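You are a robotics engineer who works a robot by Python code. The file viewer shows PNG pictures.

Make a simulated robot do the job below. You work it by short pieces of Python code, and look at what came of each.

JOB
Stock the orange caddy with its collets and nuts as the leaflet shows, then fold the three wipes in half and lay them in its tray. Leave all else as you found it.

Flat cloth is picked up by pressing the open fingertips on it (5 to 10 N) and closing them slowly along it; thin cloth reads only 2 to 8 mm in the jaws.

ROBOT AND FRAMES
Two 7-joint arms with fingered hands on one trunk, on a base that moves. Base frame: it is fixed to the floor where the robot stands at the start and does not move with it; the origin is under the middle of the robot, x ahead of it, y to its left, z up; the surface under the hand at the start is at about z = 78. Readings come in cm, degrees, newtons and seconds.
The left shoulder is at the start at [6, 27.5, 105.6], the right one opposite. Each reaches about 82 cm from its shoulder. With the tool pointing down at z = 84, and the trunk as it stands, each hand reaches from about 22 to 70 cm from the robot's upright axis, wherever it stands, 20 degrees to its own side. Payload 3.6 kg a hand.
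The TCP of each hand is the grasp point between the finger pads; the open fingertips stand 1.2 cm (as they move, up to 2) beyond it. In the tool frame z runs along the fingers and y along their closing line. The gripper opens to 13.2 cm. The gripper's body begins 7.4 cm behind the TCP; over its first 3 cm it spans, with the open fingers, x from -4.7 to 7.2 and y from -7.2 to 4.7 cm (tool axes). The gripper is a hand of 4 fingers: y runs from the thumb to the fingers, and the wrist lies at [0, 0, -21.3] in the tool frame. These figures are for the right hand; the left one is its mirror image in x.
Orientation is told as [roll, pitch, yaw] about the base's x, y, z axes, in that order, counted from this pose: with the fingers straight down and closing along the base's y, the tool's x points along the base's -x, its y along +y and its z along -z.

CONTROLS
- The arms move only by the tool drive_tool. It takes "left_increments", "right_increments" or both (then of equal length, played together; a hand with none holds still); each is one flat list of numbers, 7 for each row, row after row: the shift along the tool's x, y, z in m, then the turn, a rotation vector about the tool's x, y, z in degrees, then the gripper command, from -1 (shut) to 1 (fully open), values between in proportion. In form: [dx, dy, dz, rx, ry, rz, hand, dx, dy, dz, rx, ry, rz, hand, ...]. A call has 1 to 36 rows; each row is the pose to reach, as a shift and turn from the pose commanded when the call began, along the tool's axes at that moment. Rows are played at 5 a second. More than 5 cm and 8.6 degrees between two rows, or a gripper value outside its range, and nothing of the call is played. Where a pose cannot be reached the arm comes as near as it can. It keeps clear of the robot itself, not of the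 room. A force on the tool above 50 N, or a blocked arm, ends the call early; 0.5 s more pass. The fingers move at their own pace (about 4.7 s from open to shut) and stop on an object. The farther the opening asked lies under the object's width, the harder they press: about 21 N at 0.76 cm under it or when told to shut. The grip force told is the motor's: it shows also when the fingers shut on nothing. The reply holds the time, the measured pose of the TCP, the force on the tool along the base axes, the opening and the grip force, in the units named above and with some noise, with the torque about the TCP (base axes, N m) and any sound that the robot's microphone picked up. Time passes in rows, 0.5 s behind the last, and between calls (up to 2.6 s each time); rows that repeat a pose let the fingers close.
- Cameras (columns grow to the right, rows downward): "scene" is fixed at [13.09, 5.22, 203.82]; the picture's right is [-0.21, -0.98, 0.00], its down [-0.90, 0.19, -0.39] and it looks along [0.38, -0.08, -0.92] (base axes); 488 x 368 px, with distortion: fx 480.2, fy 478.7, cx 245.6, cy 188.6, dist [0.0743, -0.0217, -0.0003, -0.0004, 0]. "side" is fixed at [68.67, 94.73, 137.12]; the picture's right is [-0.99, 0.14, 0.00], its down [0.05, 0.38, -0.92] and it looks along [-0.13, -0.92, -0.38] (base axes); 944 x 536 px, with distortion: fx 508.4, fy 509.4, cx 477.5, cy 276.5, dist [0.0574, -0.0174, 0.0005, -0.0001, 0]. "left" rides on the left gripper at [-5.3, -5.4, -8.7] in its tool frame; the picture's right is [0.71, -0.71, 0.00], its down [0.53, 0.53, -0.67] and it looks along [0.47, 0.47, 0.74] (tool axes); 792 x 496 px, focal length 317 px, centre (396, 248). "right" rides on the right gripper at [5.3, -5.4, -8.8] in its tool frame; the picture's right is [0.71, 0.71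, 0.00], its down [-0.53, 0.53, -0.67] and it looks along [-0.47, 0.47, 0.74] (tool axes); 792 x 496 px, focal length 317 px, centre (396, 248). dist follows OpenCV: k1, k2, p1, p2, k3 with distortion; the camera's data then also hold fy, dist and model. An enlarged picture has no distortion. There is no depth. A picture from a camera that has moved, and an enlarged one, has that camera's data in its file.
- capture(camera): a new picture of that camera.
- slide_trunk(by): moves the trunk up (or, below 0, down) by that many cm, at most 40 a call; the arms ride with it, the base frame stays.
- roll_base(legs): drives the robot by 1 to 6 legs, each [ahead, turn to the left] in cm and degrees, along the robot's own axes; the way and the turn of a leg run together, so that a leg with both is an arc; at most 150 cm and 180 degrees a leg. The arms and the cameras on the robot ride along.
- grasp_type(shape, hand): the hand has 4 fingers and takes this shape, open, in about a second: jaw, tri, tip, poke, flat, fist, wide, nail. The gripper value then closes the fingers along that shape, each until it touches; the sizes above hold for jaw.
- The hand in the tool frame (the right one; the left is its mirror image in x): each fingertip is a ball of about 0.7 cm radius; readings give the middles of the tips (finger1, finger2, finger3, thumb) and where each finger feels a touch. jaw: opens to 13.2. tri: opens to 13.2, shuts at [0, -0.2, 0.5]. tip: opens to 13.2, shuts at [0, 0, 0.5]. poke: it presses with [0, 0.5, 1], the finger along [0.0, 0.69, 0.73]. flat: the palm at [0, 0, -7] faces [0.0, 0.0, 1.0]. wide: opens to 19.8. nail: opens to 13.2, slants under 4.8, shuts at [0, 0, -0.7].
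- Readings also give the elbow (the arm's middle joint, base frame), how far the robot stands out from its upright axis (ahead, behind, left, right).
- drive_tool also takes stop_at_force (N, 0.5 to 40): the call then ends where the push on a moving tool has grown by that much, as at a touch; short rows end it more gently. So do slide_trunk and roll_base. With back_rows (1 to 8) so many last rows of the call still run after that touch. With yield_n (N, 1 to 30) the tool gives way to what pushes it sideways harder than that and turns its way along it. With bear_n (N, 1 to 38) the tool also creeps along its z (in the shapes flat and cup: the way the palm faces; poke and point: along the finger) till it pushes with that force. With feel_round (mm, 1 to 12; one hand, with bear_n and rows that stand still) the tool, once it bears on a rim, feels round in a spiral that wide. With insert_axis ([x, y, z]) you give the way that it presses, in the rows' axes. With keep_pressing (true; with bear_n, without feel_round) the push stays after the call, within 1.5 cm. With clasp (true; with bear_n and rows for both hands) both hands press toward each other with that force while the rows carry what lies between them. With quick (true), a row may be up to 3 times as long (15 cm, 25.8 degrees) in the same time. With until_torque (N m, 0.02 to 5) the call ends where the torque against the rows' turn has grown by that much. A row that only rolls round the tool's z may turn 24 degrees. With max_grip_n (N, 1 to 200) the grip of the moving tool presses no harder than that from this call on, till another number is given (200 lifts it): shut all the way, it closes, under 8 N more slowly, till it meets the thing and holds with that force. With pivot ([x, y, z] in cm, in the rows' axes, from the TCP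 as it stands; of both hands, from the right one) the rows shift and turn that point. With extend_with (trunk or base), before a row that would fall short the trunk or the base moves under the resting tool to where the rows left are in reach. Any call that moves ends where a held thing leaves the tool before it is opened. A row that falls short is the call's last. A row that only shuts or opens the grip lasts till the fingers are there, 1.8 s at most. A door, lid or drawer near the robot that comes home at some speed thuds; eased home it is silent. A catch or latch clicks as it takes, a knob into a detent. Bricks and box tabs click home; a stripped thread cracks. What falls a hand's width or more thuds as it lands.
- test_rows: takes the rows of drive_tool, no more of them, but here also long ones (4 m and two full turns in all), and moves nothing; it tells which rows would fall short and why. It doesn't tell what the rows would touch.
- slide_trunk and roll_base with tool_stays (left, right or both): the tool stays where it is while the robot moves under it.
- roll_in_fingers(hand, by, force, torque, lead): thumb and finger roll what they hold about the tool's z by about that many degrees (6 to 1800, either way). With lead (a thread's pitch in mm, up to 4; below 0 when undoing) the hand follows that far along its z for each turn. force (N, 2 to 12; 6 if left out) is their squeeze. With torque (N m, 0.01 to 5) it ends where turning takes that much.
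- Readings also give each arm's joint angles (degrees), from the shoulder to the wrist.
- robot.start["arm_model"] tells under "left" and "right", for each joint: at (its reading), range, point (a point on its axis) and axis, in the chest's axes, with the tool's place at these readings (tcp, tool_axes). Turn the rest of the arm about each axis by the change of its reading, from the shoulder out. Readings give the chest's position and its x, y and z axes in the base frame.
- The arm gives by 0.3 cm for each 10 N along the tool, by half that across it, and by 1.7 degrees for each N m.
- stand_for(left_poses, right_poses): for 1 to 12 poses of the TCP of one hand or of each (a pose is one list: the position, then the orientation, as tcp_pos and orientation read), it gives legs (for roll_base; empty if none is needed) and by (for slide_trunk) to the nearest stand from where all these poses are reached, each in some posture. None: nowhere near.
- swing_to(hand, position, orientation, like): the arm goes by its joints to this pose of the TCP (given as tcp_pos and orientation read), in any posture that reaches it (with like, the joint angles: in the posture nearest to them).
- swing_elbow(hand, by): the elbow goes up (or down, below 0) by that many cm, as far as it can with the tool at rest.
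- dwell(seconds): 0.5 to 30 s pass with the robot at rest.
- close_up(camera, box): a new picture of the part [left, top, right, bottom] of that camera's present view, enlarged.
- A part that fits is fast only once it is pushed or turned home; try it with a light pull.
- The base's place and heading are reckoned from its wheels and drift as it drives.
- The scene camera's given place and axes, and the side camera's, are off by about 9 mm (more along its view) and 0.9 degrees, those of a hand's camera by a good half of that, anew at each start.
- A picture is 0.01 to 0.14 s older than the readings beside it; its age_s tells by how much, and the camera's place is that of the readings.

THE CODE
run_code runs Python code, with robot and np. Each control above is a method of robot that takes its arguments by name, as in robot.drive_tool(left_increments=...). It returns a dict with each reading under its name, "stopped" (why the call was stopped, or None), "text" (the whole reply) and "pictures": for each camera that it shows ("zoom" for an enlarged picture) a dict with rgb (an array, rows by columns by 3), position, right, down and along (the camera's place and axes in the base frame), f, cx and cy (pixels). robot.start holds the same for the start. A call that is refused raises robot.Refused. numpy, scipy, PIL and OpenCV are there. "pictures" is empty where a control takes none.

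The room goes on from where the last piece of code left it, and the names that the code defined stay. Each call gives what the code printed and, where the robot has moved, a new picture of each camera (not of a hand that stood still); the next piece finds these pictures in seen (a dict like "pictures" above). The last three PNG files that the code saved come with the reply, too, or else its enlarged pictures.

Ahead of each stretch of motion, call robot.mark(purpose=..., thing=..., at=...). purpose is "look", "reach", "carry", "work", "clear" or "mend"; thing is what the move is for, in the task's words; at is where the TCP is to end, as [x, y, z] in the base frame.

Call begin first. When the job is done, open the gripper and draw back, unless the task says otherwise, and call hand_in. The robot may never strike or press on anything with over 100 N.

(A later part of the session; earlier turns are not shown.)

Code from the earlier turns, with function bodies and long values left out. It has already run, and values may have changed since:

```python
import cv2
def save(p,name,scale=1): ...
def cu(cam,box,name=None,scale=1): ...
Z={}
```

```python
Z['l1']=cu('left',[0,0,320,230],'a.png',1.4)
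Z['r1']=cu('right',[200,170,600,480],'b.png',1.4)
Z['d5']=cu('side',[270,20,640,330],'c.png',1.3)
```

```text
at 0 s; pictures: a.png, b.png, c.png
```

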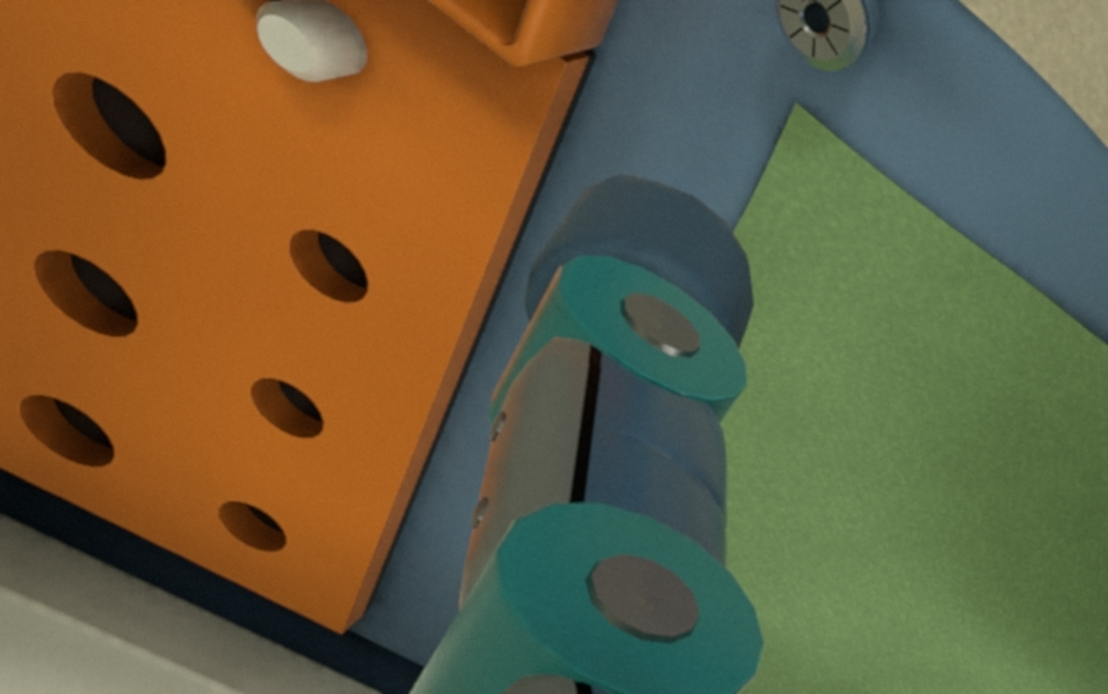

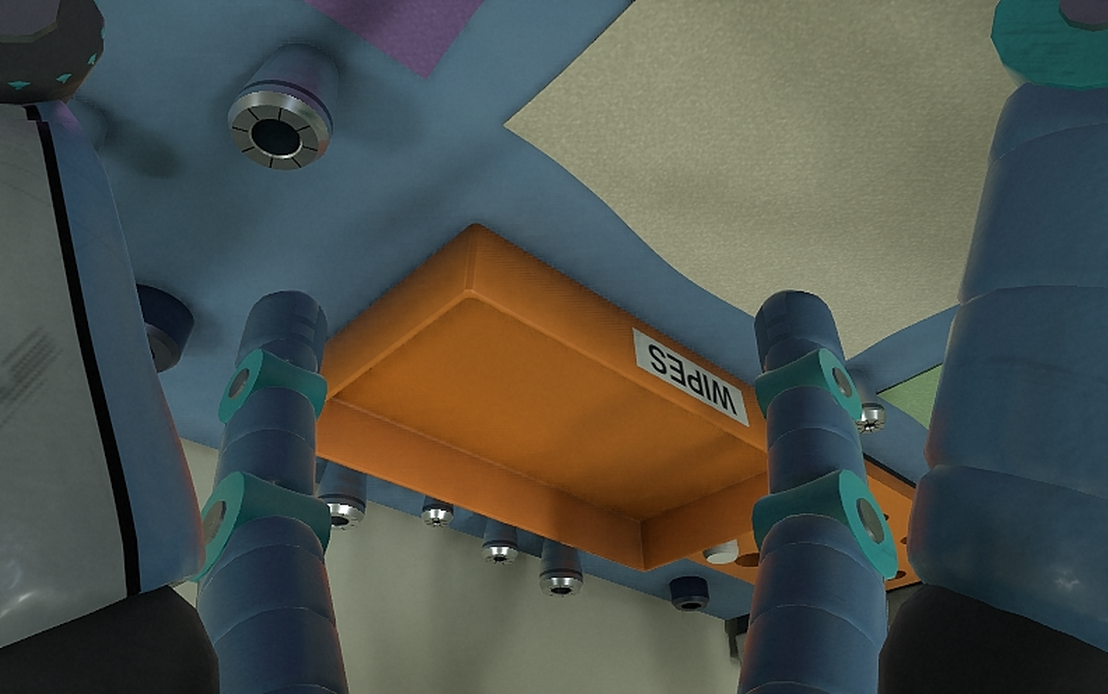

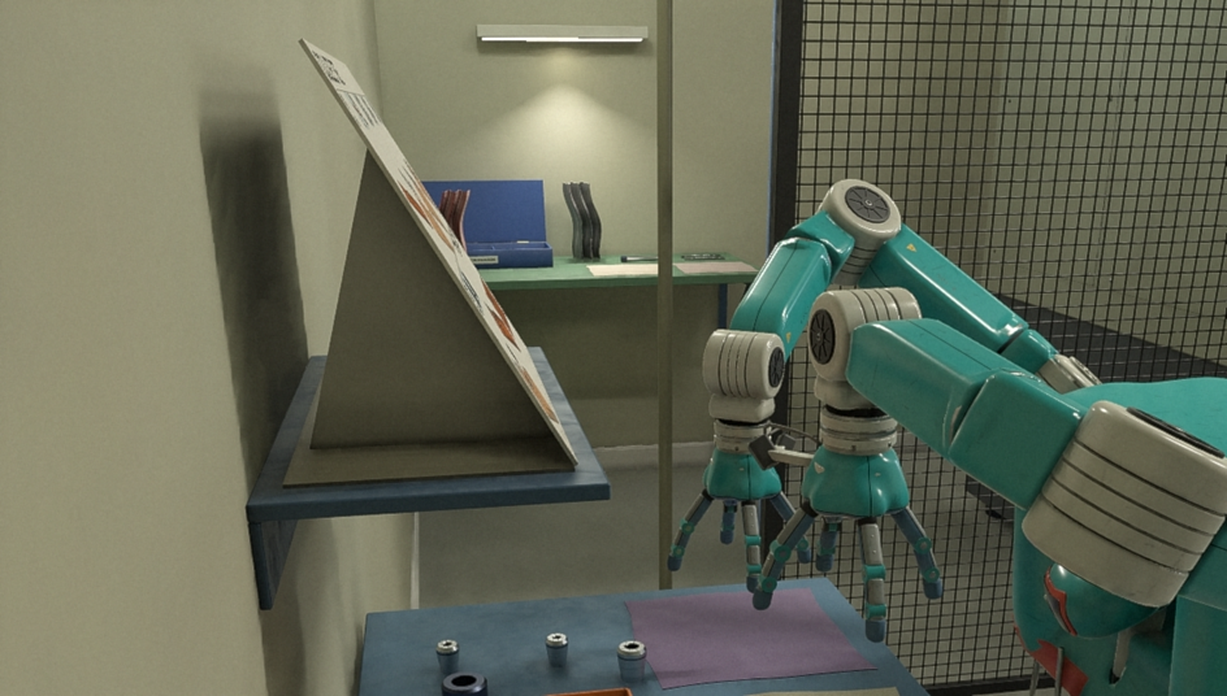

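```python
from scipy.optimize import least_squares
from scipy.spatial.transform import Rotation as Rot
def camR(p): 
    R=np.array([p['right'],p['down'],p['along']],float).T
    u,s,vt=np.linalg.svd(R); return u@vt
def nrm(p,u,v,sc=1):
    u=(u+0.5)/sc-0.5; v=(v+0.5)/sc-0.5
    if 'dist' in p:
        K=np.array([[p['f'],0,p['cx']],[0,p['fy'],p['cy']],[0,0,1]])
        q=cv2.undistortPoints(np.array([[[u,v]]],float),K,np.array(p['dist']))[0,0]; return q
    return np.array([(u-p['cx'])/p['f'],(v-p['cy'])/p['f']])
SC={'s1':2,'s2':2,'s3':2,'s4':2,'s5':2,'d1':1.3,'d2':1.3,'d3':1.3,'d4':1.3,'d5':1.3,'l1':1.4,'r1':1.4}
for k in ['scene','side','left','right']: Z[k]=robot.start['pictures'][k]; SC[k]=1
CAM=lambda k: k if k in('scene','side','left','right') else {'s':'scene','d':'side','l':'left','r':'right'}[k[0]]
obs={
's1':dict(HL1=(253.5,367.5),HL2=(389,335),HL3=(524,302.5),HM1=(270,489),HM2=(408,455.5),HM3=(544.5,422.5),HS1=(286,605),HS2=(425.5,571),HS3=(564.5,537),PB=(667,280),PS=(703,460),cBL=(172,312),cFL=(222,706),NS=(379,112),tBL=(735,162),shL=(452,52),tabBL=(113,100)),
'd1':dict(HL3=(530.5,290),HL2=(547,420),HL1=(566.5,568.5),HM3=(701,266.5),HM2=(728.5,394),HM1=(760,538.5),HS3=(855.5,245),HS2=(892.5,370),HS1=(935,511.5),PB=(549.5,121),PS=(785,92),cBL=(452,677),cFL=(1076,576),NS=(196,442),L1=(207,51),gBR=(995,36)),
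'l1':dict(HM3=(109.5,125),HM2=(86,293),HM1=(67,430),HS3=(329,265),HS2=(287,407),HS1=(252,526),PS=(288,33),cFL=(343,633),gBR=(796,102),S2=(816,16),tFL=(515,55)),
's2':dict(L1=(130,363),M1=(353,332),S1=(596,332),L2=(776,211),tBL=(120,583)),
'd2':dict(L1=(262,494),M1=(286,373),S1=(346,245),L2=(272,129),tBL=(523,498),tFL=(1128,428),PB=(699,583),PS=(1000,545)),
's3':dict(NB=(385,192),M2=(558,103),M3=(642,388),L3=(573,605),tBR=(175,228),tFR=(294,614),pBL=(492,735)),
'd3':dict(NB=(302,335),M2=(246,211),M3=(616,188),L3=(869,218),L2=(69,571),tBR=(312,413),tFR=(857,364),pBL=(974,364),pBR=(845,68),bBR=(1005,411)),
's4':dict(S3=(486,549),gFR=(480,641),bFL=(533,624),bFR=(926,533),bBR=(827,155),pBL=(877,138)),
's5':dict(pFL=(305,637),pFR=(790,501),bFR=(216,668),tabFR=(886,558)),
'd4':dict(S2=(284,227),S3=(633,197),gBR=(296,304),gFR=(723,250),gFL=(990,567),gBL=(452,656),bFR=(548,24),bFL=(692,218),bBR=(200,48)),
'r1':dict(L3=(275,138),pBL=(427,79),bBR=(504,125),tFR=(470,293),S2=(870,424),L1=(562,590),M1=(499,557),S1=(436,520),tBL=(644,569)),
'left':dict(S3=(450,185),gFR=(462,205),bFL=(484,185),gFL=(340,303)),
'd5':dict(shL=(609,484),shR=(541,348),pFR=(811,589),pFL=(876,669),tabFR=(825,578),tabBR=(367,614),shLb=(609,499)),
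'scene':dict(shR=(338,115)),
}
def tri(rays):
    A=np.zeros((3,3));b=np.zeros(3)
    for o,d in rays:
        d=d/np.linalg.norm(d);M=np.eye(3)-np.outer(d,d);A+=M;b+=M@o
    return np.linalg.solve(A,b)
cams=['scene','side','left','right']
C0={c:(np.array(Z[c]['position'],float),camR(Z[c])) for c in cams}
OB=[(CAM(k),n,nrm(Z[k],*uv,SC[k]),Z[k]['f']*SC[k]) for k in obs for n,uv in obs[k].items()]
names=sorted({n for c,n,q,f in OB if len({c2 for c2,n2,_,_ in OB if n2==n})>1})
P0={n:tri([(C0[c][0],C0[c][1]@np.r_[q,1]) for c,n2,q,f in OB if n2==n]) for n in names}
def unpack(x):
    C={c:(C0[c][0]+x[6*i:6*i+3],Rot.from_rotvec(x[6*i+3:6*i+6]).as_matrix()@C0[c][1]) for i,c in enumerate(cams)}
    P={n:x[24+3*i:27+3*i] for i,n in enumerate(names)}
    return C,P
flat=[n for n in names if n[0] in 'gbp']
holes=[n for n in names if n[0] in 'Hc']
def res(x):
    C,P=unpack(x);r=[]
    for c,n,q,f in OB:
        if n in P:
            v=C[c][1].T@(P[n]-C[c][0]); r+=list((v[:2]/v[2]-q)*f/(1.5 if n[:2] not in('sh','ta') and n[0]!='t' else 5))
    for i,c in enumerate(cams):
        s=(0.6,0.52) if i<2 else (0.4,0.4)
        r+=list(x[6*i:6*i+3]/s[0]);r+=list(np.degrees(x[6*i+3:6*i+6])/s[1])
    zs=np.array([P[n][2] for n in flat]); r+=list((zs-zs.mean())/0.05)
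    r.append((zs.mean()-78.1)/0.5)
    zs=np.array([P[n][2] for n in holes]); r+=list((zs-zs.mean())/0.02)
    return np.array(r)
s=least_squares(res,np.r_[np.zeros(24),np.concatenate([P0[n] for n in names])],loss='soft_l1')
C,P=unpack(s.x)
np.set_printoptions(precision=2,suppress=True,linewidth=160)
for i,c in enumerate(cams): print(c,s.x[6*i:6*i+3],np.degrees(s.x[6*i+3:6*i+6]))
for n in names:
    e=[]
    for c,n2,q,f in OB:
        if n2==n: v=C[c][1].T@(P[n]-C[c][0]); e.append(round(float(np.linalg.norm(v[:2]/v[2]-q)*f),1))
    print(n,P[n],P0[n],e)
```

```text
scene [0.32 0.01 0.3 ] [ 0.46 -0.7   0.36]
side [-0.12 -0.15  0.7 ] [-0.44  0.01 -0.26]
left [-0.17 -0.14 -0.09] [-0.48  0.08 -0.04]
right [ 0.09  0.22 -0.48] [ 0.45 -0.2  -0.07]
HL1 [67.68 38.82 79.84] [67.5  37.82 76.64] [0.2, 0.1]
HL2 [67.94 33.25 79.84] [67.77 32.17 76.68] [0.2, 0.1]
HL3 [68.19 27.67 79.84] [68.04 26.49 76.68] [0.7, 0.6]
HM1 [62.3  38.57 79.84] [62.05 38.5  78.87] [0.2, 0.1, 0.2]
HM2 [62.55 33.   79.84] [62.34 32.93 78.79] [0.5, 0.1, 0.3]
HM3 [62.8  27.43 79.84] [62.63 27.34 78.68] [0.6, 0.2, 0.3]
HS1 [57.33 38.35 79.85] [57.05 38.3  78.88] [0.2, 0.3, 0.5]
HS2 [57.58 32.77 79.84] [57.33 32.73 78.77] [0.2, 0.2, 0.0]
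HS3 [57.82 27.19 79.85] [57.61 27.13 78.66] [0.4, 0.6, 0.4]
L1 [78.59 16.79 82.01] [78.61 16.49 80.54] [0.7, 2.4, 0.7, 0.8]
L2 [79.56 -2.55 81.99] [79.97 -4.33 78.84] [2.1, 1.0, 0.5]
L3 [ 54.85 -21.68  82.06] [ 54.75 -22.38  80.57] [0.8, 0.0, 0.6]
M1 [78.44 10.3  81.41] [78.17  9.75 80.17] [0.8, 0.8, 1.3]
M2 [ 75.34 -26.68  81.43] [ 75.52 -29.03  77.95] [0.4, 0.3]
M3 [ 62.92 -26.6   81.44] [ 62.79 -28.92  78.04] [0.0, 0.0]
NB [ 73.48 -19.37  80.34] [ 73.59 -21.52  76.91] [0.8, 0.6]
NS [78.06 32.68 79.93] [78.16 31.57 76.66] [0.7, 0.5]
PB [67.23 21.55 81.46] [67.27 20.23 78.45] [0.9, 0.6, 0.2]
PS [59.3  21.04 81.36] [59.34 21.03 79.83] [2.7, 1.3, 1.7, 1.1]
S1 [77.09  3.33 81.15] [76.83  2.78 79.93] [0.6, 0.6, 0.8]
S2 [50.76 11.98 81.26] [51.18 12.9  80.41] [0.2, 1.0, 1.6]
S3 [30.51 11.99 81.27] [29.76 11.76 79.46] [0.9, 1.6, 0.9]
bBR [ 51.36 -14.72  78.26] [ 51.36 -15.24  76.46] [0.6, 0.4, 0.7, 0.7]
bFL [25.95 10.15 78.21] [25.07  9.84 76.24] [0.5, 0.2, 0.7]
bFR [ 26.21 -14.76  78.22] [ 24.93 -16.57  75.04] [0.2, 0.7, 0.9]
cBL [70.84 41.94 79.84] [70.75 40.98 76.55] [0.7, 0.5]
cFL [53.87 41.15 79.84] [53.55 41.11 78.88] [2.9, 1.8, 0.4]
gBR [50.69 14.87 78.21] [51.19 15.7  77.11] [0.6, 0.1, 0.5]
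gFL [24.03 38.32 78.22] [24.41 39.15 77.76] [0.3, 1.4]
gFR [25.58 13.51 78.22] [24.76 13.31 76.45] [0.9, 0.8, 0.5]
pBL [ 51.83 -18.24  78.2 ] [ 51.25 -19.21  76.5 ] [1.0, 1.0, 1.2, 0.3]
pFL [ 26.78 -19.32  78.22] [ 25.83 -21.39  75.08] [0.6, 2.0]
pFR [ 28.11 -44.14  78.22] [ 26.98 -47.04  74.56] [0.4, 1.8]
shL [ 61.36  22.53 115.07] [ 61.2   21.59 113.14] [0.5, 1.0]
shR [ 63.55 -24.56 115.17] [ 63.75 -26.39 112.89] [0.9, 2.0]
tBL [71.66 18.04 82.01] [70.98 17.19 80.68] [0.4, 1.4, 1.8, 0.5]
tBR [ 72.95 -10.85  81.99] [ 73.   -12.75  78.7 ] [1.2, 0.9]
tFL [55.2  17.35 82.03] [55.78 18.31 81.06] [0.8, 1.4]
tFR [ 56.53 -11.6   82.02] [ 56.3  -12.13  80.79] [2.5, 2.5, 0.7]
tabFR [ 24.63 -47.87  77.89] [ 23.6  -50.96  74.3 ] [0.6, 1.9]
at 0 s; pictures: none, as the robot has not moved
```

```python
def ray(k,u,v,sc=None):
    p=Z[k]; c=CAM(k); q=nrm(p,u,v,SC[k] if sc is None else sc); return C[c][0],C[c][1]@np.r_[q,1]
def hit(k,u,v,val,ax=2,sc=None):
    o,d=ray(k,u,v,sc); return o+d*(val-o[ax])/d[ax]
print('tabBL',hit('s1',113,100,78.05),'tabBR',hit('d5',367,614,78.05),hit('scene',366,108,78.05))
print('front edge',hit('s4',976,580,78.05),hit('s4',400,744,78.05),hit('d4',1068,574,78.05),hit('d4',573,0,78.05))
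print('shelf',hit('d5',609,499,22.5,1),hit('d5',609,484,22.5,1),hit('d5',248,506,23.4,1),hit('d5',262,609,23.4,1),hit('d5',273,608,23.4,1))
print('wall',hit('d1',15,600,78.05),hit('d2',130,100,78.05))
print('gBL',hit('d4',452,656,78.2),'pBR',hit('d3',845,68,78.2))
print('column',hit('side',672,400,0,1),hit('side',735,400,0,1),hit('side',700,470,0,1))
print('chest',[hit('side',u,v,y,1) for u,v,y in [(640,305,0),(635,290,0),(705,375,15),(720,385,18),(830,372,18),(700,300,18)]])
print('wrist top',hit('d5',865,289,9.7,1),hit('d5',745,331,-21,1),hit('d5',704,360,-21,1),hit('d5',785,360,-21,1))
print('white table',hit('s1',50,68,80),hit('s1',150,740,80),hit('d4',1227,552,80),hit('d4',350,694,80))
cu('side',[600,170,900,536],'a.png',1.3)
cu('scene',[200,290,400,368],'b.png',2)
cu('left',[480,60,792,400],'c.png',1.3)
for ty in [(78.6,16.8,81.5),(79.6,-2.55,81.5),(78,32.7,80),(67.7,38.8,83)]:
    print(ty,robot.stand_for(left_poses=[list(ty)+[0,0,0]])['text'])
print(robot.stand_for(right_poses=[[79.6,-2.55,81.5,0,0,0]])['text'])
```

```text
tabBL [82.04 44.26 78.05] tabBR [ 86.11 -44.65  78.05] [ 85.73 -46.12  78.05]
front edge [ 22.87 -17.06  78.05] [20.85 19.2  78.05] [20.7  39.05 78.05] [ 22.96 -18.4   78.05]
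shelf [ 61.43  22.5  114.06] [ 61.42  22.5  115.09] [ 84.    23.4  115.01] [ 84.04  23.4  108.05] [ 83.35  23.4  108.07]
wall [82.92 35.92 78.05] [ 85.37 -12.16  78.05]
gBL [49.13 39.59 78.2 ] pBR [ 53.18 -43.18  78.2 ]
column [ 7.66  0.   64.82] [-8.61  0.   63.28] [-2.98  0.   42.62]
chest [array([18.7 ,  0.  , 90.45]), array([20.28,  0.  , 94.1 ]), array([11.21, 15.  , 81.69]), array([ 9.88, 18.  , 81.26]), array([-12.77,  18.  ,  82.25]), array([17.04, 18.  , 99.69])]
wrist top [ 40.68   9.7  125.34] [ 42.96 -21.   116.92] [ 47.15 -21.   114.1 ] [ 38.67 -21.   113.84]
white table [83.06 46.19 80.  ] [52.92 43.95 80.  ] [14.63 40.72 80.  ] [54.26 42.5  80.  ]
(78.6, 16.8, 81.5) legs: [[0.0, -26.6], [16.77, 0.0], [0.0, -3.4]]
by: 0.0
(79.6, -2.55, 81.5) legs: [[0.0, -26.6], [16.77, 0.0], [0.0, -3.4]]
by: 0.0
(78, 32.7, 80) legs: [[0.0, -26.6], [16.77, 0.0], [0.0, -3.4]]
by: 0.0
(67.7, 38.8, 83) legs: [[15.0, 0.0]]
by: 0.0
legs: [[0.0, 26.6], [16.77, 0.0], [0.0, 3.4]]
by: 0.0
at 0 s; pictures: scene, side, a.png, b.png, c.png
```

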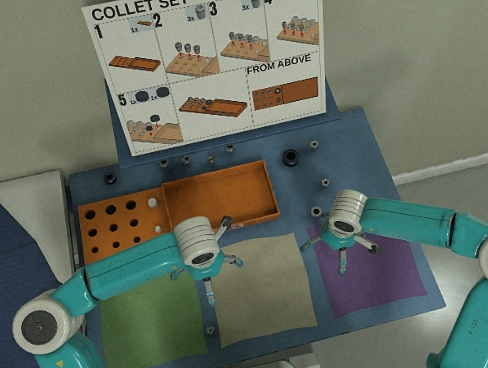

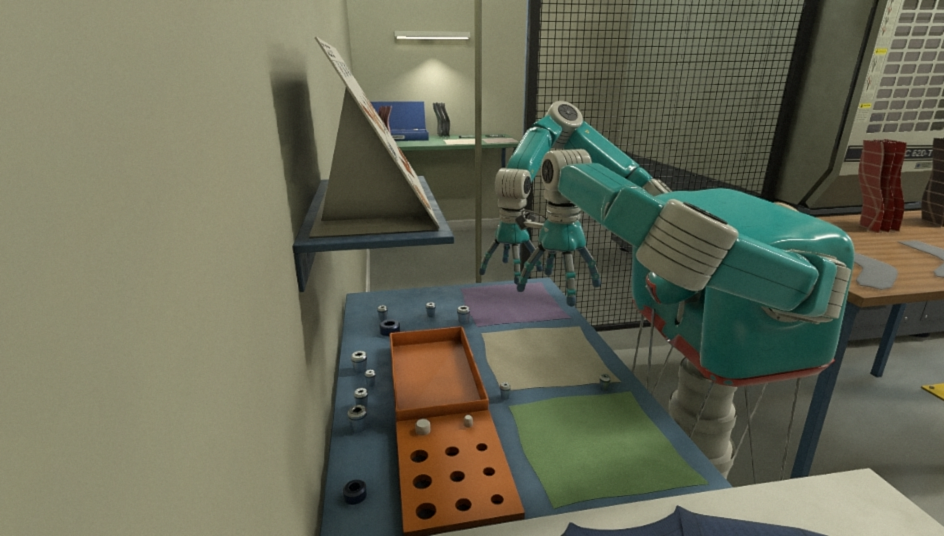

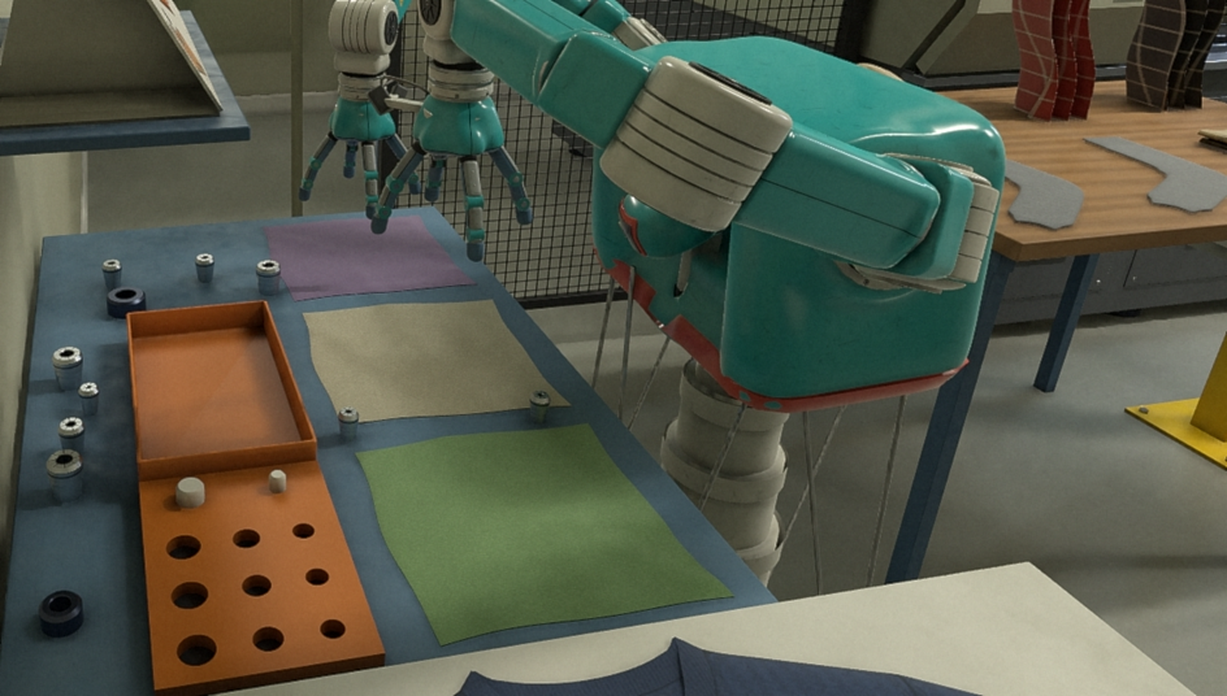

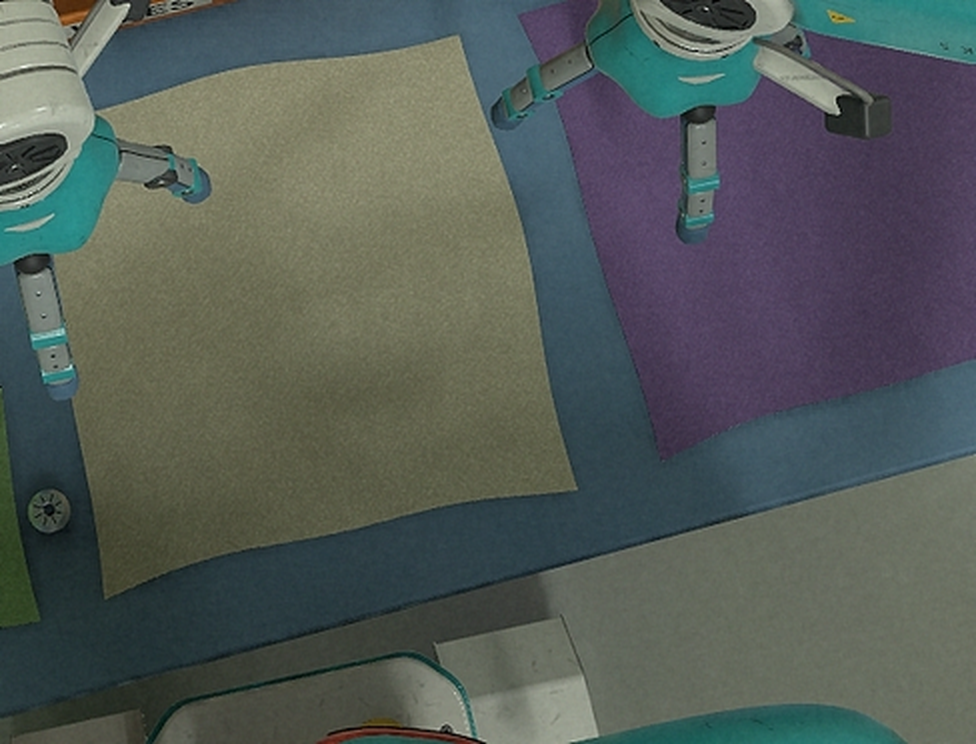

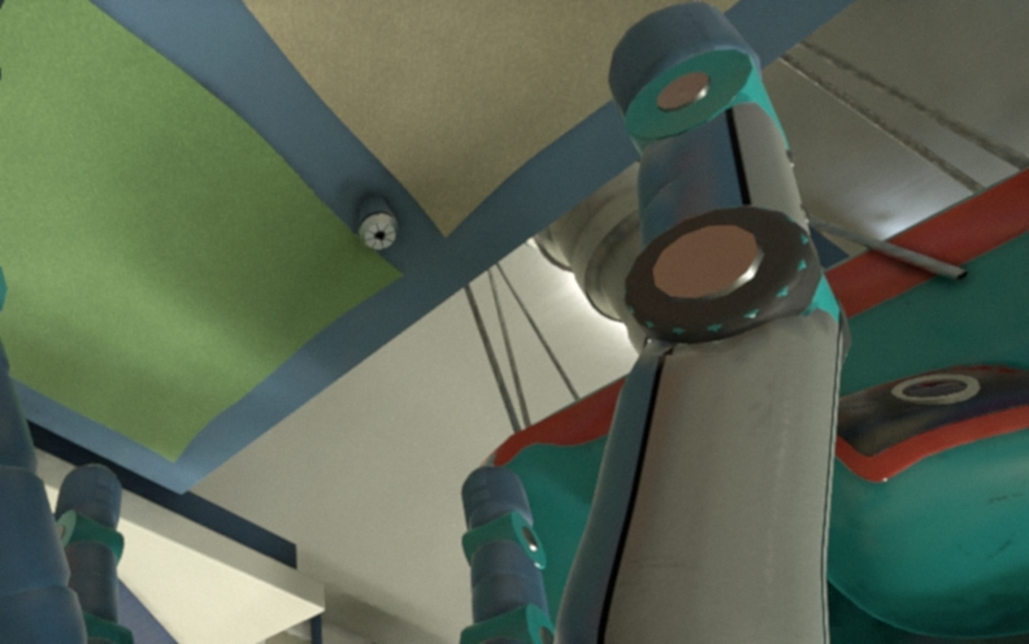

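```python
AM=robot.start['arm_model']
ST=dict(robot.start)
R0=np.diag([-1.,1,-1])
def Rori(o): return Rot.from_euler('xyz',o,degrees=True).as_matrix()@R0
def oriR(R): return Rot.from_matrix(R@R0.T).as_euler('xyz',degrees=True)
def fk(h,q,cp,cR):
    m=AM[h]; R=np.eye(3); t=np.zeros(3); pts=[]; axs=[]
    for i in range(7):
        a=np.array(m['axis'][i]);a=a/np.linalg.norm(a);p=np.array(m['point'][i])
        pts.append(R@p+t); axs.append(R@a)
        Ri=Rot.from_rotvec(a*np.radians(q[i]-m['at'][i])).as_matrix()
        t=t+R@(p-Ri@p); R=R@Ri
    tcp=R@np.array(m['tcp'])+t; Rt=R@np.array(m['tool_axes']).T
    return cp+cR@tcp, cR@Rt, np.array(pts)@cR.T+cp, np.array(axs)@cR.T
cp0=np.array(ST['chest position']); cR0=np.array(ST['chest axes']).T
for h in ['left','right']:
    p,R,pts,axs=fk(h,ST[h+'_joint angles'],cp0,cR0); print(p,oriR(R),pts[3],pts[5])
def Rz(a): return Rot.from_euler('z',a,degrees=True).as_matrix()
def ik(h,p,R,cp,cR,q0,elz=None,w=0.003):
    rg=np.array(AM[h]['range'])
    def f(q):
        pp,RR,pts,_=fk(h,q,cp,cR)
        r=np.r_[(pp-p)*3,np.degrees(Rot.from_matrix(RR@R.T).as_rotvec()),w*(q-q0)]
        if elz is not None: r=np.r_[r,0.1*(pts[3][2]-elz)]
        return r
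    s=least_squares(f,np.clip(q0,rg[:,0]+3.1,rg[:,1]-3.1),bounds=(rg[:,0]+3,rg[:,1]-3))
    pp,RR,pts,_=fk(h,s.x,cp,cR)
    return s.x,np.linalg.norm(pp-p),pts
q0=np.array(ST['left_joint angles'])
for th in [55,65]:
  for yaw in [135,-45]:
    cp=Rz(-th)@cp0; cR=Rz(-th)@cR0; print('theta',th,'yaw',yaw)
    q=q0.copy()
    for n in ['L3','M3','M2','NB','L2','L1','NS','HL3','HL1','HS1','S2']:
        p=P[n].copy(); p[2]=82
        q,e,pts=ik('left',p,Rori([0,0,yaw]),cp,cR,q,elz=104)
        print(n,q.round(0),round(e,2),pts[3].round(0))
print('wood table',hit('side',855,300,75),hit('side',880,230,75),hit('side',808,478,0))
zz=cu('scene',[200,290,400,368]);Z['s6']=zz;SC['s6']=2
print('base',hit('s6',400,655,30),hit('s6',562,617,22),hit('s6',435,645,22),hit('s6',140,712,22))
print('cables',tri([ray('side',641,326),ray('left',640,275)]))
```

```text
[ 40.86   9.72 100.8 ] [ 0.37 -0.17  0.26] [ 33.3   37.15 117.4 ] [ 40.79   9.59 122.09]
[ 43.   -20.93  92.34] [0.27 0.19 0.47] [ 26.37 -42.06 124.43] [ 43.07 -21.03 113.63]
theta 55 yaw 135
L3 [ 127.   60. -144.  120. -103.   37. -169.] 3.16 [ 51.   2. 122.]
M3 [ 122.   58. -144.  106. -109.   31. -169.] 3.97 [ 52.   0. 120.]
M2 [ 112.   63. -144.   90. -123.   21. -169.] 4.78 [ 54.   2. 116.]
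NB [ 114.   72. -144.  101. -126.   29. -169.] 4.86 [ 55.   7. 117.]
L2 [  70.   65. -144.    5. -161.  -92. -132.] 3.4 [ 57.   9. 100.]
L1 [  57.   80. -144.    5. -161.  -96. -147.] 3.81 [ 57.  18. 101.]
NS [  43.   88. -144.    5. -161.  -93. -158.] 1.87 [ 55.  24. 102.]
HL3 [  43.   86. -144.    5. -161. -108. -157.] 7.07 [ 55.  24. 101.]
HL1 [  17.   91. -144.    5. -137. -103. -169.] 4.89 [ 52.  30. 102.]
HS1 [  -4.   89. -101.    5. -161. -112. -169.] 9.66 [ 50.  32. 100.]
S2 [  -3.  144.  -58.  141. -161.   -3. -164.] 4.41 [ 45.  21. 127.]
theta 55 yaw -45
L3 [ 73.  68. -63.  99. -91.  88. -34.] 0.0 [ 57.   7. 104.]
M3 [ 78.  59. -67.  69. -90.  89. -53.] 0.0 [ 56.   2. 104.]
M2 [ 87.  40. -81.  11. -80.  85. -92.] 0.76 [ 51.  -8. 104.]
NB [ 76.  63. -66.  53. -89.  88. -75.] 0.0 [ 57.   4. 104.]
L2 [ 58.  81. -52.  58. -88.  88. -90.] 0.0 [ 57.  16. 104.]
L1 [  -3.   92.    5.   66.  -87.   88. -104.] 0.0 [ 52.  29. 104.]
NS [ -30.   88.   30.   52.  -87.   88. -128.] 0.0 [ 49.  34. 104.]
HL3 [ -55.   75.   55.   92.  -90.   89. -104.] 0.0 [ 42.  40. 104.]
HL1 [ -60.   70.   59.   79.  -90.   89. -123.] 0.0 [ 39.  42. 104.]
HS1 [ -63.   50.   69.  105.  -97.   97. -116.] 0.0 [ 29.  45. 100.]
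S2 [-54.  76.  53. 139. -91.  89. -56.] 0.0 [ 42.  40. 104.]
theta 65 yaw 135
L3 [ 126.   77. -144.  127. -105.   49. -169.] 3.3 [ 55.   1. 120.]
M3 [ 121.   74. -144.  114. -111.   42. -169.] 4.13 [ 55.  -1. 119.]
M2 [ 112.   79. -144.   98. -125.   29. -169.] 5.03 [ 57.   1. 116.]
NB [ 113.   88. -144.  108. -128.   39. -169.] 5.62 [ 57.   6. 116.]
L2 [  61.   76. -144.    5. -161.  -96. -133.] 4.02 [ 59.   6. 100.]
L1 [  44.   87. -144.    5. -161.  -99. -147.] 3.8 [ 58.  14. 101.]
NS [  42.  106. -144.   36. -161.  -75. -169.] 1.13 [ 56.  20. 109.]
HL3 [ -17.  135.  -80.   93. -161.  -43. -169.] 0.48 [ 51.  14. 122.]
HL1 [ -10.  123.  -97.   74. -161.  -55. -169.] 1.54 [ 53.  19. 118.]
HS1 [ -11.  134.  -99.  101. -161.  -38. -169.] 2.7 [ 51.  16. 123.]
S2 [   2.  144.  -78.  141. -161.   -5. -169.] 5.14 [ 47.  15. 127.]
theta 65 yaw -45
L3 [ 54.  83. -48. 110. -90.  88. -31.] 0.0 [ 59.   7. 104.]
M3 [ 64.  76. -56.  84. -90.  89. -48.] 0.0 [ 59.   2. 104.]
M2 [ 74.  66. -64.  43. -90.  89. -78.] 0.0 [ 57.  -4. 104.]
NB [ 57.  81. -51.  69. -89.  88. -69.] 0.0 [ 59.   6. 104.]
L2 [ 15.  92. -13.  67. -87.  88. -88.] 0.0 [ 58.  16. 104.]
L1 [ 138.  136. -136.   69.  -93.   88. -110.] 0.0 [ 51.  26. 104.]
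NS [ 133.  141. -128.   47.  -95.   89. -138.] 0.0 [ 49.  28. 104.]
HL3 [  70.  144. -117.   93.  -57.   57. -124.] 0.03 [ 43.  30. 118.]
HL1 [  74.  144. -131.   74.  -45.   59. -148.] 0.02 [ 43.  31. 116.]
HS1 [  37.  144. -129.   99.  -13.   39. -169.] 0.51 [ 43.  25. 124.]
S2 [ 48. 144. -90. 141. -78.  47. -68.] 2.28 [ 43.  26. 123.]
wood table [-59.89 -25.3   75.  ] [-125.89  -85.45   75.  ] [-71.15 -33.81   0.  ]
base [22.87 -7.42 30.  ] [ 23.42 -20.2   22.  ] [ 23.45 -10.65  22.  ] [23.37 11.26 22.  ]
cables [18.94  3.76 89.32]
at 0 s; pictures: 032_zoom.png
```

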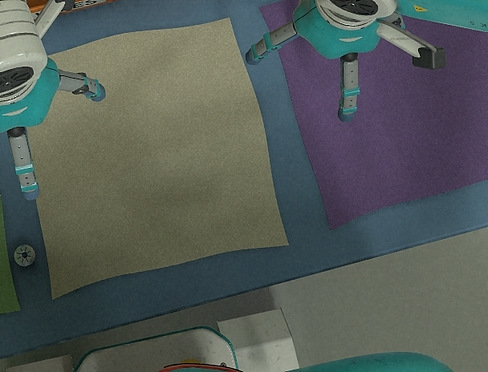

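```python
from scipy.spatial.transform import Slerp
def rows_abs(p0,Ra,poses):
    out=[]
    for p,R,g in poses:
        out+=list(Ra.T@(np.array(p)-p0)/100)+list(np.degrees(Rot.from_matrix(Ra.T@R).as_rotvec()))+[float(g)]
    return [float(v) for v in out]
p0=np.array(ST['left_tcp_pos']);Ra=Rori([0,0,0])
th=57
def T(n,z,yaw=-45):
    p=P[n].copy();p[2]=z; return (Rz(th)@p,Rz(th)@Rori([0,0,yaw]),0)
for seq in [['L3','HL1'],['L3','L2','HL2'],['L3','L1','HL3'],['L3','M2'],['L3','NS'],['L3','S2','HS1'],['L3','S2','S3']]:
    try:
        r=robot.test_rows(left_increments=rows_abs(p0,Ra,[T(n,84) for n in seq])); print(seq,r['text'],list(r.keys()))
    except robot.Refused as e: print(seq,'refused',e)
print(robot.stand_for(left_poses=[list(T(n,82)[0])+list(oriR(T(n,82)[1])) for n in ['S3']])['text'])
print(robot.stand_for(left_poses=[list(P[n][:2])+[83,0,0,-45] for n in ['L1','L2','L3','M2','NS','NB','HL1','HS1','S2']])['text'])
```

```text
['L3', 'HL1'] every row is in reach
left fingertips at the last pose, as now bent (base frame): [[11.0, 79.4, 84.0], [2.3, 84.9, 84.0], [-3.3, 76.3, 83.9], [5.4, 70.7, 83.9]] ['stopped', 'text', 'every row is in reach', 'left fingertips at the last pose, as now bent (base frame)', 'pictures']
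['L3', 'L2', 'HL2'] every row is in reach
left fingertips at the last pose, as now bent (base frame): [[15.8, 76.6, 84.0], [7.2, 82.2, 84.0], [1.6, 73.5, 83.9], [10.3, 67.9, 83.9]] ['stopped', 'text', 'every row is in reach', 'left fingertips at the last pose, as now bent (base frame)', 'pictures']
['L3', 'L1', 'HL3'] every row is in reach
left fingertips at the last pose, as now bent (base frame): [[20.7, 73.8, 84.0], [12.0, 79.4, 84.0], [6.4, 70.7, 83.9], [15.1, 65.1, 83.9]] ['stopped', 'text', 'every row is in reach', 'left fingertips at the last pose, as now bent (base frame)', 'pictures']
['L3', 'M2'] left hand would fall short: row 2 (row 2: the arm is stretched; short by 0.7 cm and 0.0 degrees; the last pose is in reach with the trunk moved by -5.0 cm; with extend_with the robot looks for a place from which the rows are in reach)
left fingertips at the last pose, as now bent (base frame): [[70.3, 50.4, 83.9], [61.6, 56.0, 84.0], [56.0, 47.3, 83.9], [64.7, 41.7, 83.9]] ['stopped', 'text', 'left hand would fall short', 'left fingertips at the last pose, as now bent (base frame)', 'pictures']
['L3', 'NS'] every row is in reach
left fingertips at the last pose, as now bent (base frame): [[21.8, 84.8, 84.0], [13.1, 90.4, 84.1], [7.5, 81.7, 84.0], [16.2, 76.1, 84.0]] ['stopped', 'text', 'every row is in reach', 'left fingertips at the last pose, as now bent (base frame)', 'pictures']
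['L3', 'S2', 'HS1'] left hand would fall short: row 3 (row 3: joint 2, 4 at its end (1 is at the shoulder); short by 25.5 cm and 0.0 degrees; another posture of the arm reaches the last pose; with extend_with the robot looks for a place from which the rows are in reach)
left fingertips at the last pose, as now bent (base frame): [[5.8, 70.4, 83.9], [-2.9, 76.0, 83.9], [-8.4, 67.3, 83.9], [0.2, 61.7, 83.9]] ['stopped', 'text', 'left hand would fall short', 'left fingertips at the last pose, as now bent (base frame)', 'pictures']
['L3', 'S2', 'S3'] left hand would fall short: row 3 (row 3: joint 2, 4 at its end (1 is at the shoulder); short by 20.3 cm and 0.0 degrees; the last pose is in reach with the trunk moved by 25.0 cm; with extend_with the robot looks for a place from which the rows are in reach)
left fingertips at the last pose, as now bent (base frame): [[13.5, 33.6, 83.7], [4.8, 39.2, 83.7], [-0.7, 30.5, 83.7], [8.0, 24.9, 83.7]] ['stopped', 'text', 'left hand would fall short', 'left fingertips at the last pose, as now bent (base frame)', 'pictures']
legs: []
by: 30.0
legs: [[0.0, -45.0], [21.21, 0.0], [0.0, -15.0]]
by: 20.0
at 0 s; pictures: scene, side
```

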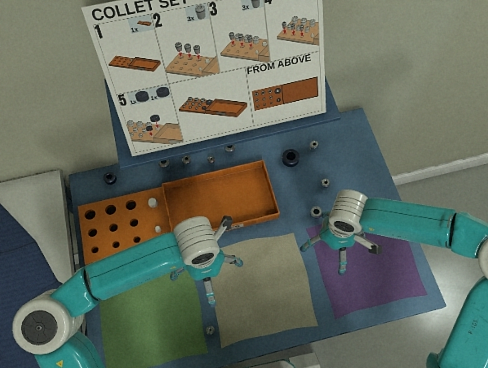

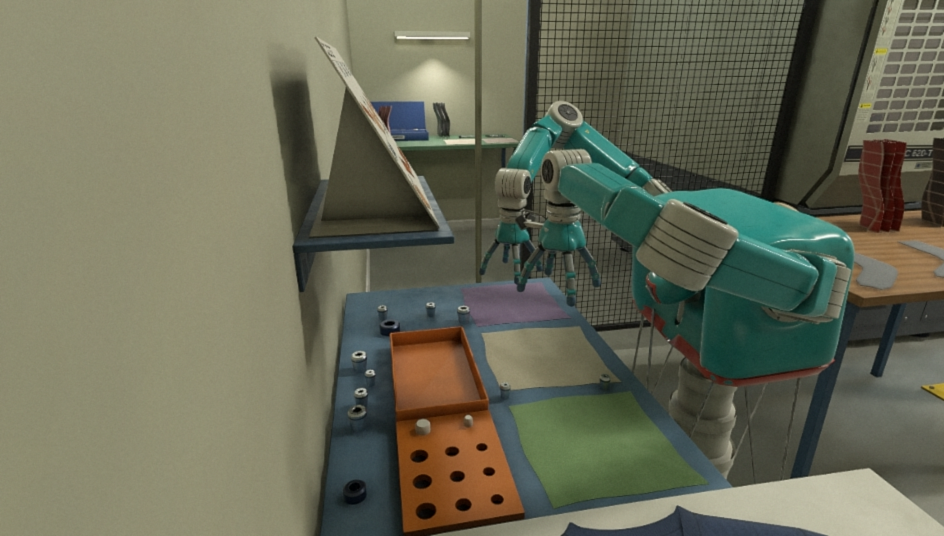

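```python
F0={}
F0['a']=cu('left',[130,50,330,250],'a.png',1.4)
F0['b']=cu('left',[520,50,720,250],'b.png',1.4)
F0['c']=cu('left',[260,290,560,440],'c.png',1.4)
for k in F0: print({a:b for a,b in F0[k].items() if a!='rgb'})
```

```text
{'position': array([ 46.28,   4.36, 109.43]), 'right': array([-0.7 , -0.71, -0.  ]), 'down': array([-0.53,  0.52,  0.67]), 'along': array([-0.47,  0.48, -0.74]), 'f': 786.2, 'cx': 807.7, 'cy': 491.0, 'age_s': 0.018}
{'position': array([ 46.28,   4.36, 109.43]), 'right': array([-0.7 , -0.71, -0.  ]), 'down': array([-0.53,  0.52,  0.67]), 'along': array([-0.47,  0.48, -0.74]), 'f': 786.2, 'cx': -159.5, 'cy': 491.0, 'age_s': 0.018}
{'position': array([ 46.28,   4.36, 109.43]), 'right': array([-0.7 , -0.71, -0.  ]), 'down': array([-0.53,  0.52,  0.67]), 'along': array([-0.47,  0.48, -0.74]), 'f': 837.0, 'cx': 359.0, 'cy': -60.9, 'age_s': 0.018}
at 0 s; pictures: a.png, b.png, c.png
```

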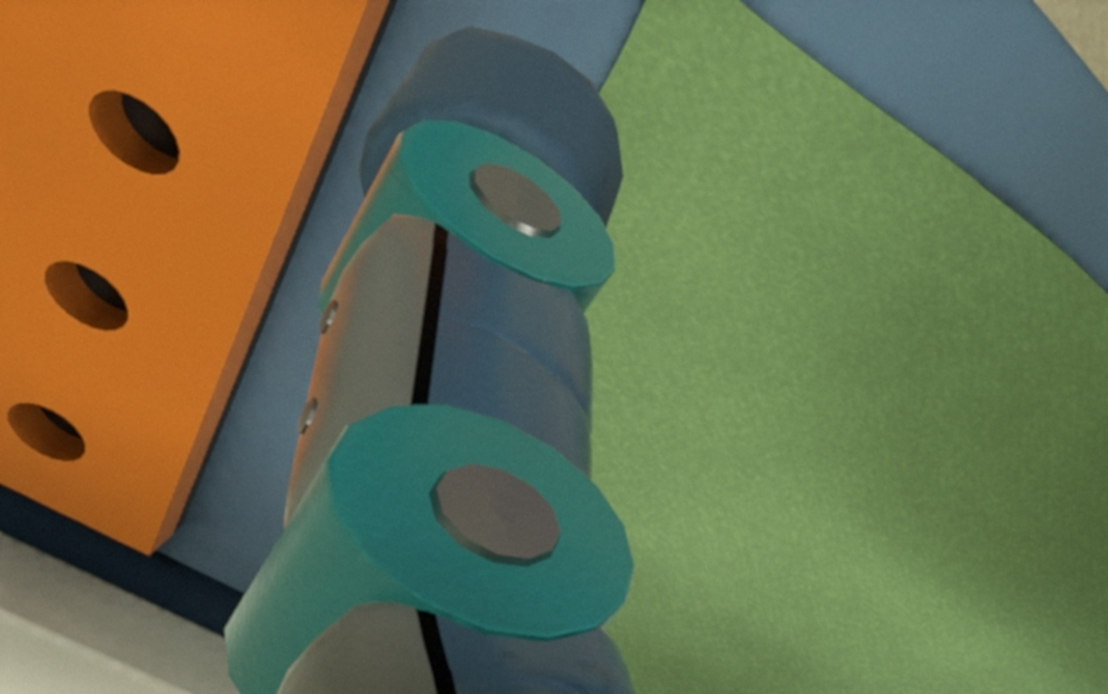

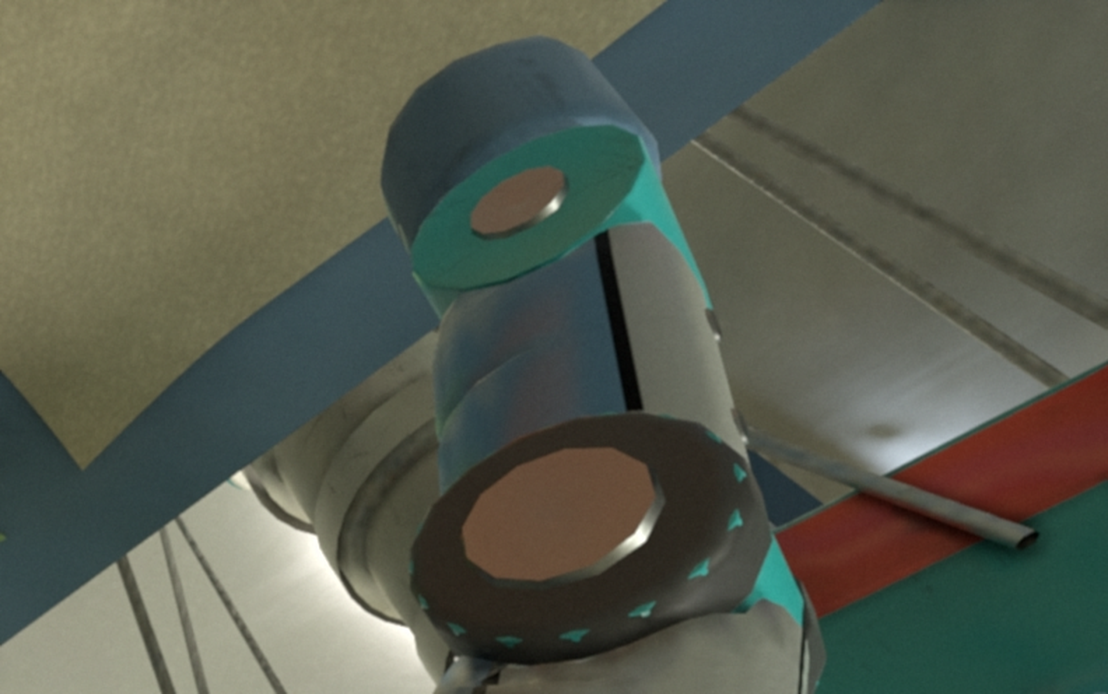

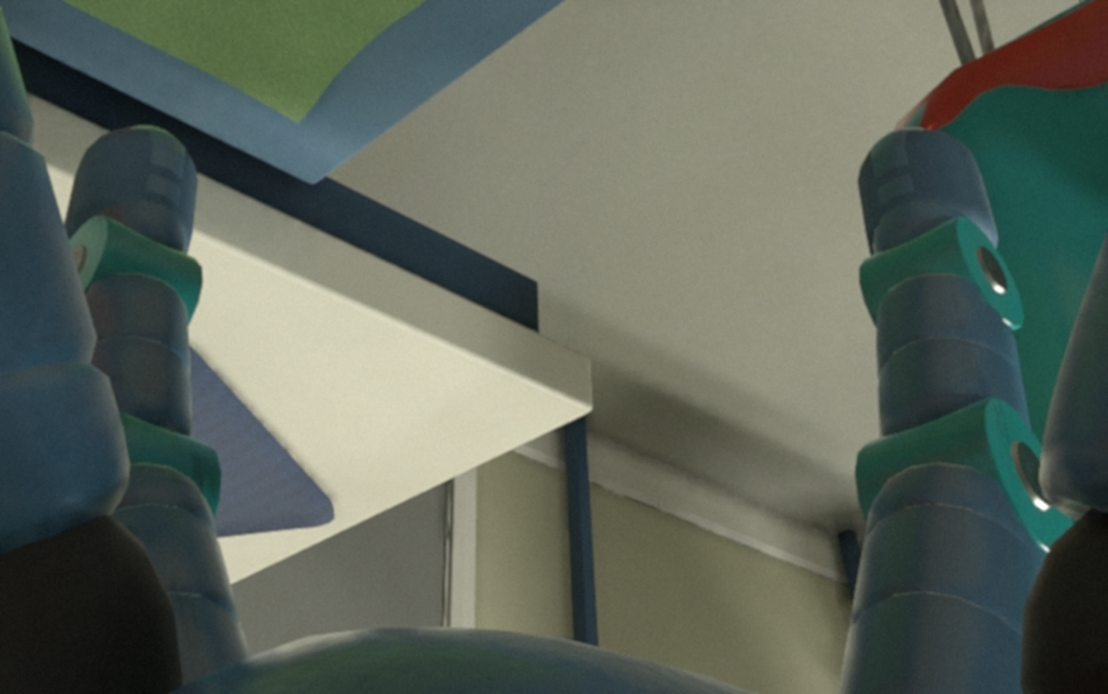

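```python
Z['l2']=F0['c'];SC['l2']=1.4
wc=tri([ray('l2',592,408),ray('side',870,468)]);print('white corner',wc)
print([hit('s1',50,68,wc[2]),hit('s1',150,740,wc[2]),hit('d4',350,694,wc[2])])
# nominal camera in tool frame
def cam_in_tool(pic,st,h):
    Rt=Rori(st[h+'_orientation']); return Rt.T@(np.array(pic['position'])-np.array(st[h+'_tcp_pos'])), Rt.T@camR(pic)
for h in ['left','right']: print(cam_in_tool(Z[h],ST,h))
cN={'left':cam_in_tool(Z['left'],ST,'left'),'right':cam_in_tool(Z['right'],ST,'right')}
pins=[(nrm(F0['a'],517,200,1.4),0,0),(nrm(F0['b'],517,201,1.4),3,0),(nrm(F0['c'],77,265,1.4),1,0),(nrm(F0['c'],993,270,1.4),2,0),(nrm(F0['a'],498,513,1.4),0,1),(nrm(F0['c'],1030,473,1.4),2,1)]
def pinpos(i,r,z,w): return np.array([[-r,-w,z],[-w,r,z],[r,-w,z],[-w,-r,z]][i])
def f(x):
    o=cN['left'][0]+x[:3];R=Rot.from_rotvec(x[3:6]).as_matrix()@cN['left'][1];r=[]
    for q,i,k in pins:
        v=R.T@(pinpos(i,*x[6+3*k:9+3*k])-o); r+=list((v[:2]/v[2]-q)*317/0.7)
    return np.r_[r,x[:3]/0.3,np.degrees(x[3:6])/0.3]
s=least_squares(f,np.r_[np.zeros(6),7,-1.5,0.8,6.5,-4,0.9]);print(s.x[:3],np.degrees(s.x[3:6]),s.x[6:],f(s.x))
```

```text
white corner [ 1.58 41.97 81.96]
[array([81.96, 45.54, 81.96]), array([52.3 , 43.34, 81.96]), array([54.75, 44.26, 81.96])]
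(array([-5.29, -5.33, -8.83]), array([[ 0.71,  0.52,  0.47],
       [-0.71,  0.53,  0.47],
       [-0.  , -0.67,  0.74]]))
(array([ 5.35, -5.32, -8.77]), array([[ 0.7 , -0.53, -0.47],
       [ 0.71,  0.52,  0.47],
       [-0.  , -0.67,  0.74]]))
[-0.27  0.3   0.  ] [ 0.01 -0.3  -0.22] [ 6.66 -1.63  0.64  5.67 -4.19  0.68] [-0.37 -0.4  -0.19  0.63  0.3   0.15  0.65 -0.59 -0.07  0.11  0.13 -0.21 -0.9   1.    0.    0.04 -1.01 -0.73]
at 0 s; pictures: none, as the robot has not moved
```

```python
LOG=[]
def show(r,h='left'):
    keys=['tcp_pos','orientation','wrist_force','torque','grip_width','grasp_force','joint angles','elbow']
    print('t',r.get('time_s'),'stopped',r['stopped'],{k:r.get(h+'_'+k) for k in keys})
    ex=[l for l in r['text'].split('\n') if not any(l.startswith(s) for s in ['left_','right_','time_s','trunk travel','stands out','chest axes','chest position','robot x'])]
    if ex: print('  |',ex)
robot.mark(purpose='reach',thing='large collet',at=[54.9,-21.7,81.8])
r=robot.roll_base(legs=[[0,-56]]); print(r['text']); ST=r
```

```text
time_s: 3.5
left_tcp_pos: [35.47, -25.53, 100.64]
left_orientation: [0.3, 0.0, -54.3]
left_wrist_force: [0.2, -0.1, -0.1]
left_torque: [0.01, 0.03, 0.01]
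left_grip_width: 13.18
left_grasp_force: 0.1
left_shape: jaw
left_fingertips: [[-7.32, -0.04, 0.46], [0.07, 7.29, 0.59], [7.31, 0.07, 0.58], [0.06, -7.28, 0.49]]
left_joint angles: [110.2, 47.4, -69.7, 101.2, -66.9, 97.4, -9.6]
left_elbow: [53.42, -3.4, 117.39]
right_tcp_pos: [11.66, -45.05, 92.15]
right_orientation: [0.2, 0.3, -54.1]
right_wrist_force: [0.1, 0.3, 0.4]
right_torque: [-0.04, 0.02, -0.01]
right_grip_width: 13.18
right_grasp_force: 0.1
right_shape: jaw
right_fingertips: [[7.21, 0.0, 0.5], [-0.05, 7.19, 0.47], [-7.2, 0.04, 0.49], [-0.08, -7.29, 0.53]]
right_joint angles: [131.0, 61.9, -119.1, 111.4, -57.5, 65.0, 146.0]
right_elbow: [-15.2, -43.6, 124.4]
trunk travel left (down, up): [-30.9, 36.6]
robot x, y, heading: [3.82, 2.18, -54.4]
stands out: [52.0, 26.0, 43.0, 50.0]
chest position: [5.02, 0.74, 103.21]
chest axes: [[0.5774, -0.8115, -0.0899], [0.8148, 0.5798, 0.0], [0.0521, -0.0732, 0.996]]
at 3 s; pictures: scene, right, left, side
```

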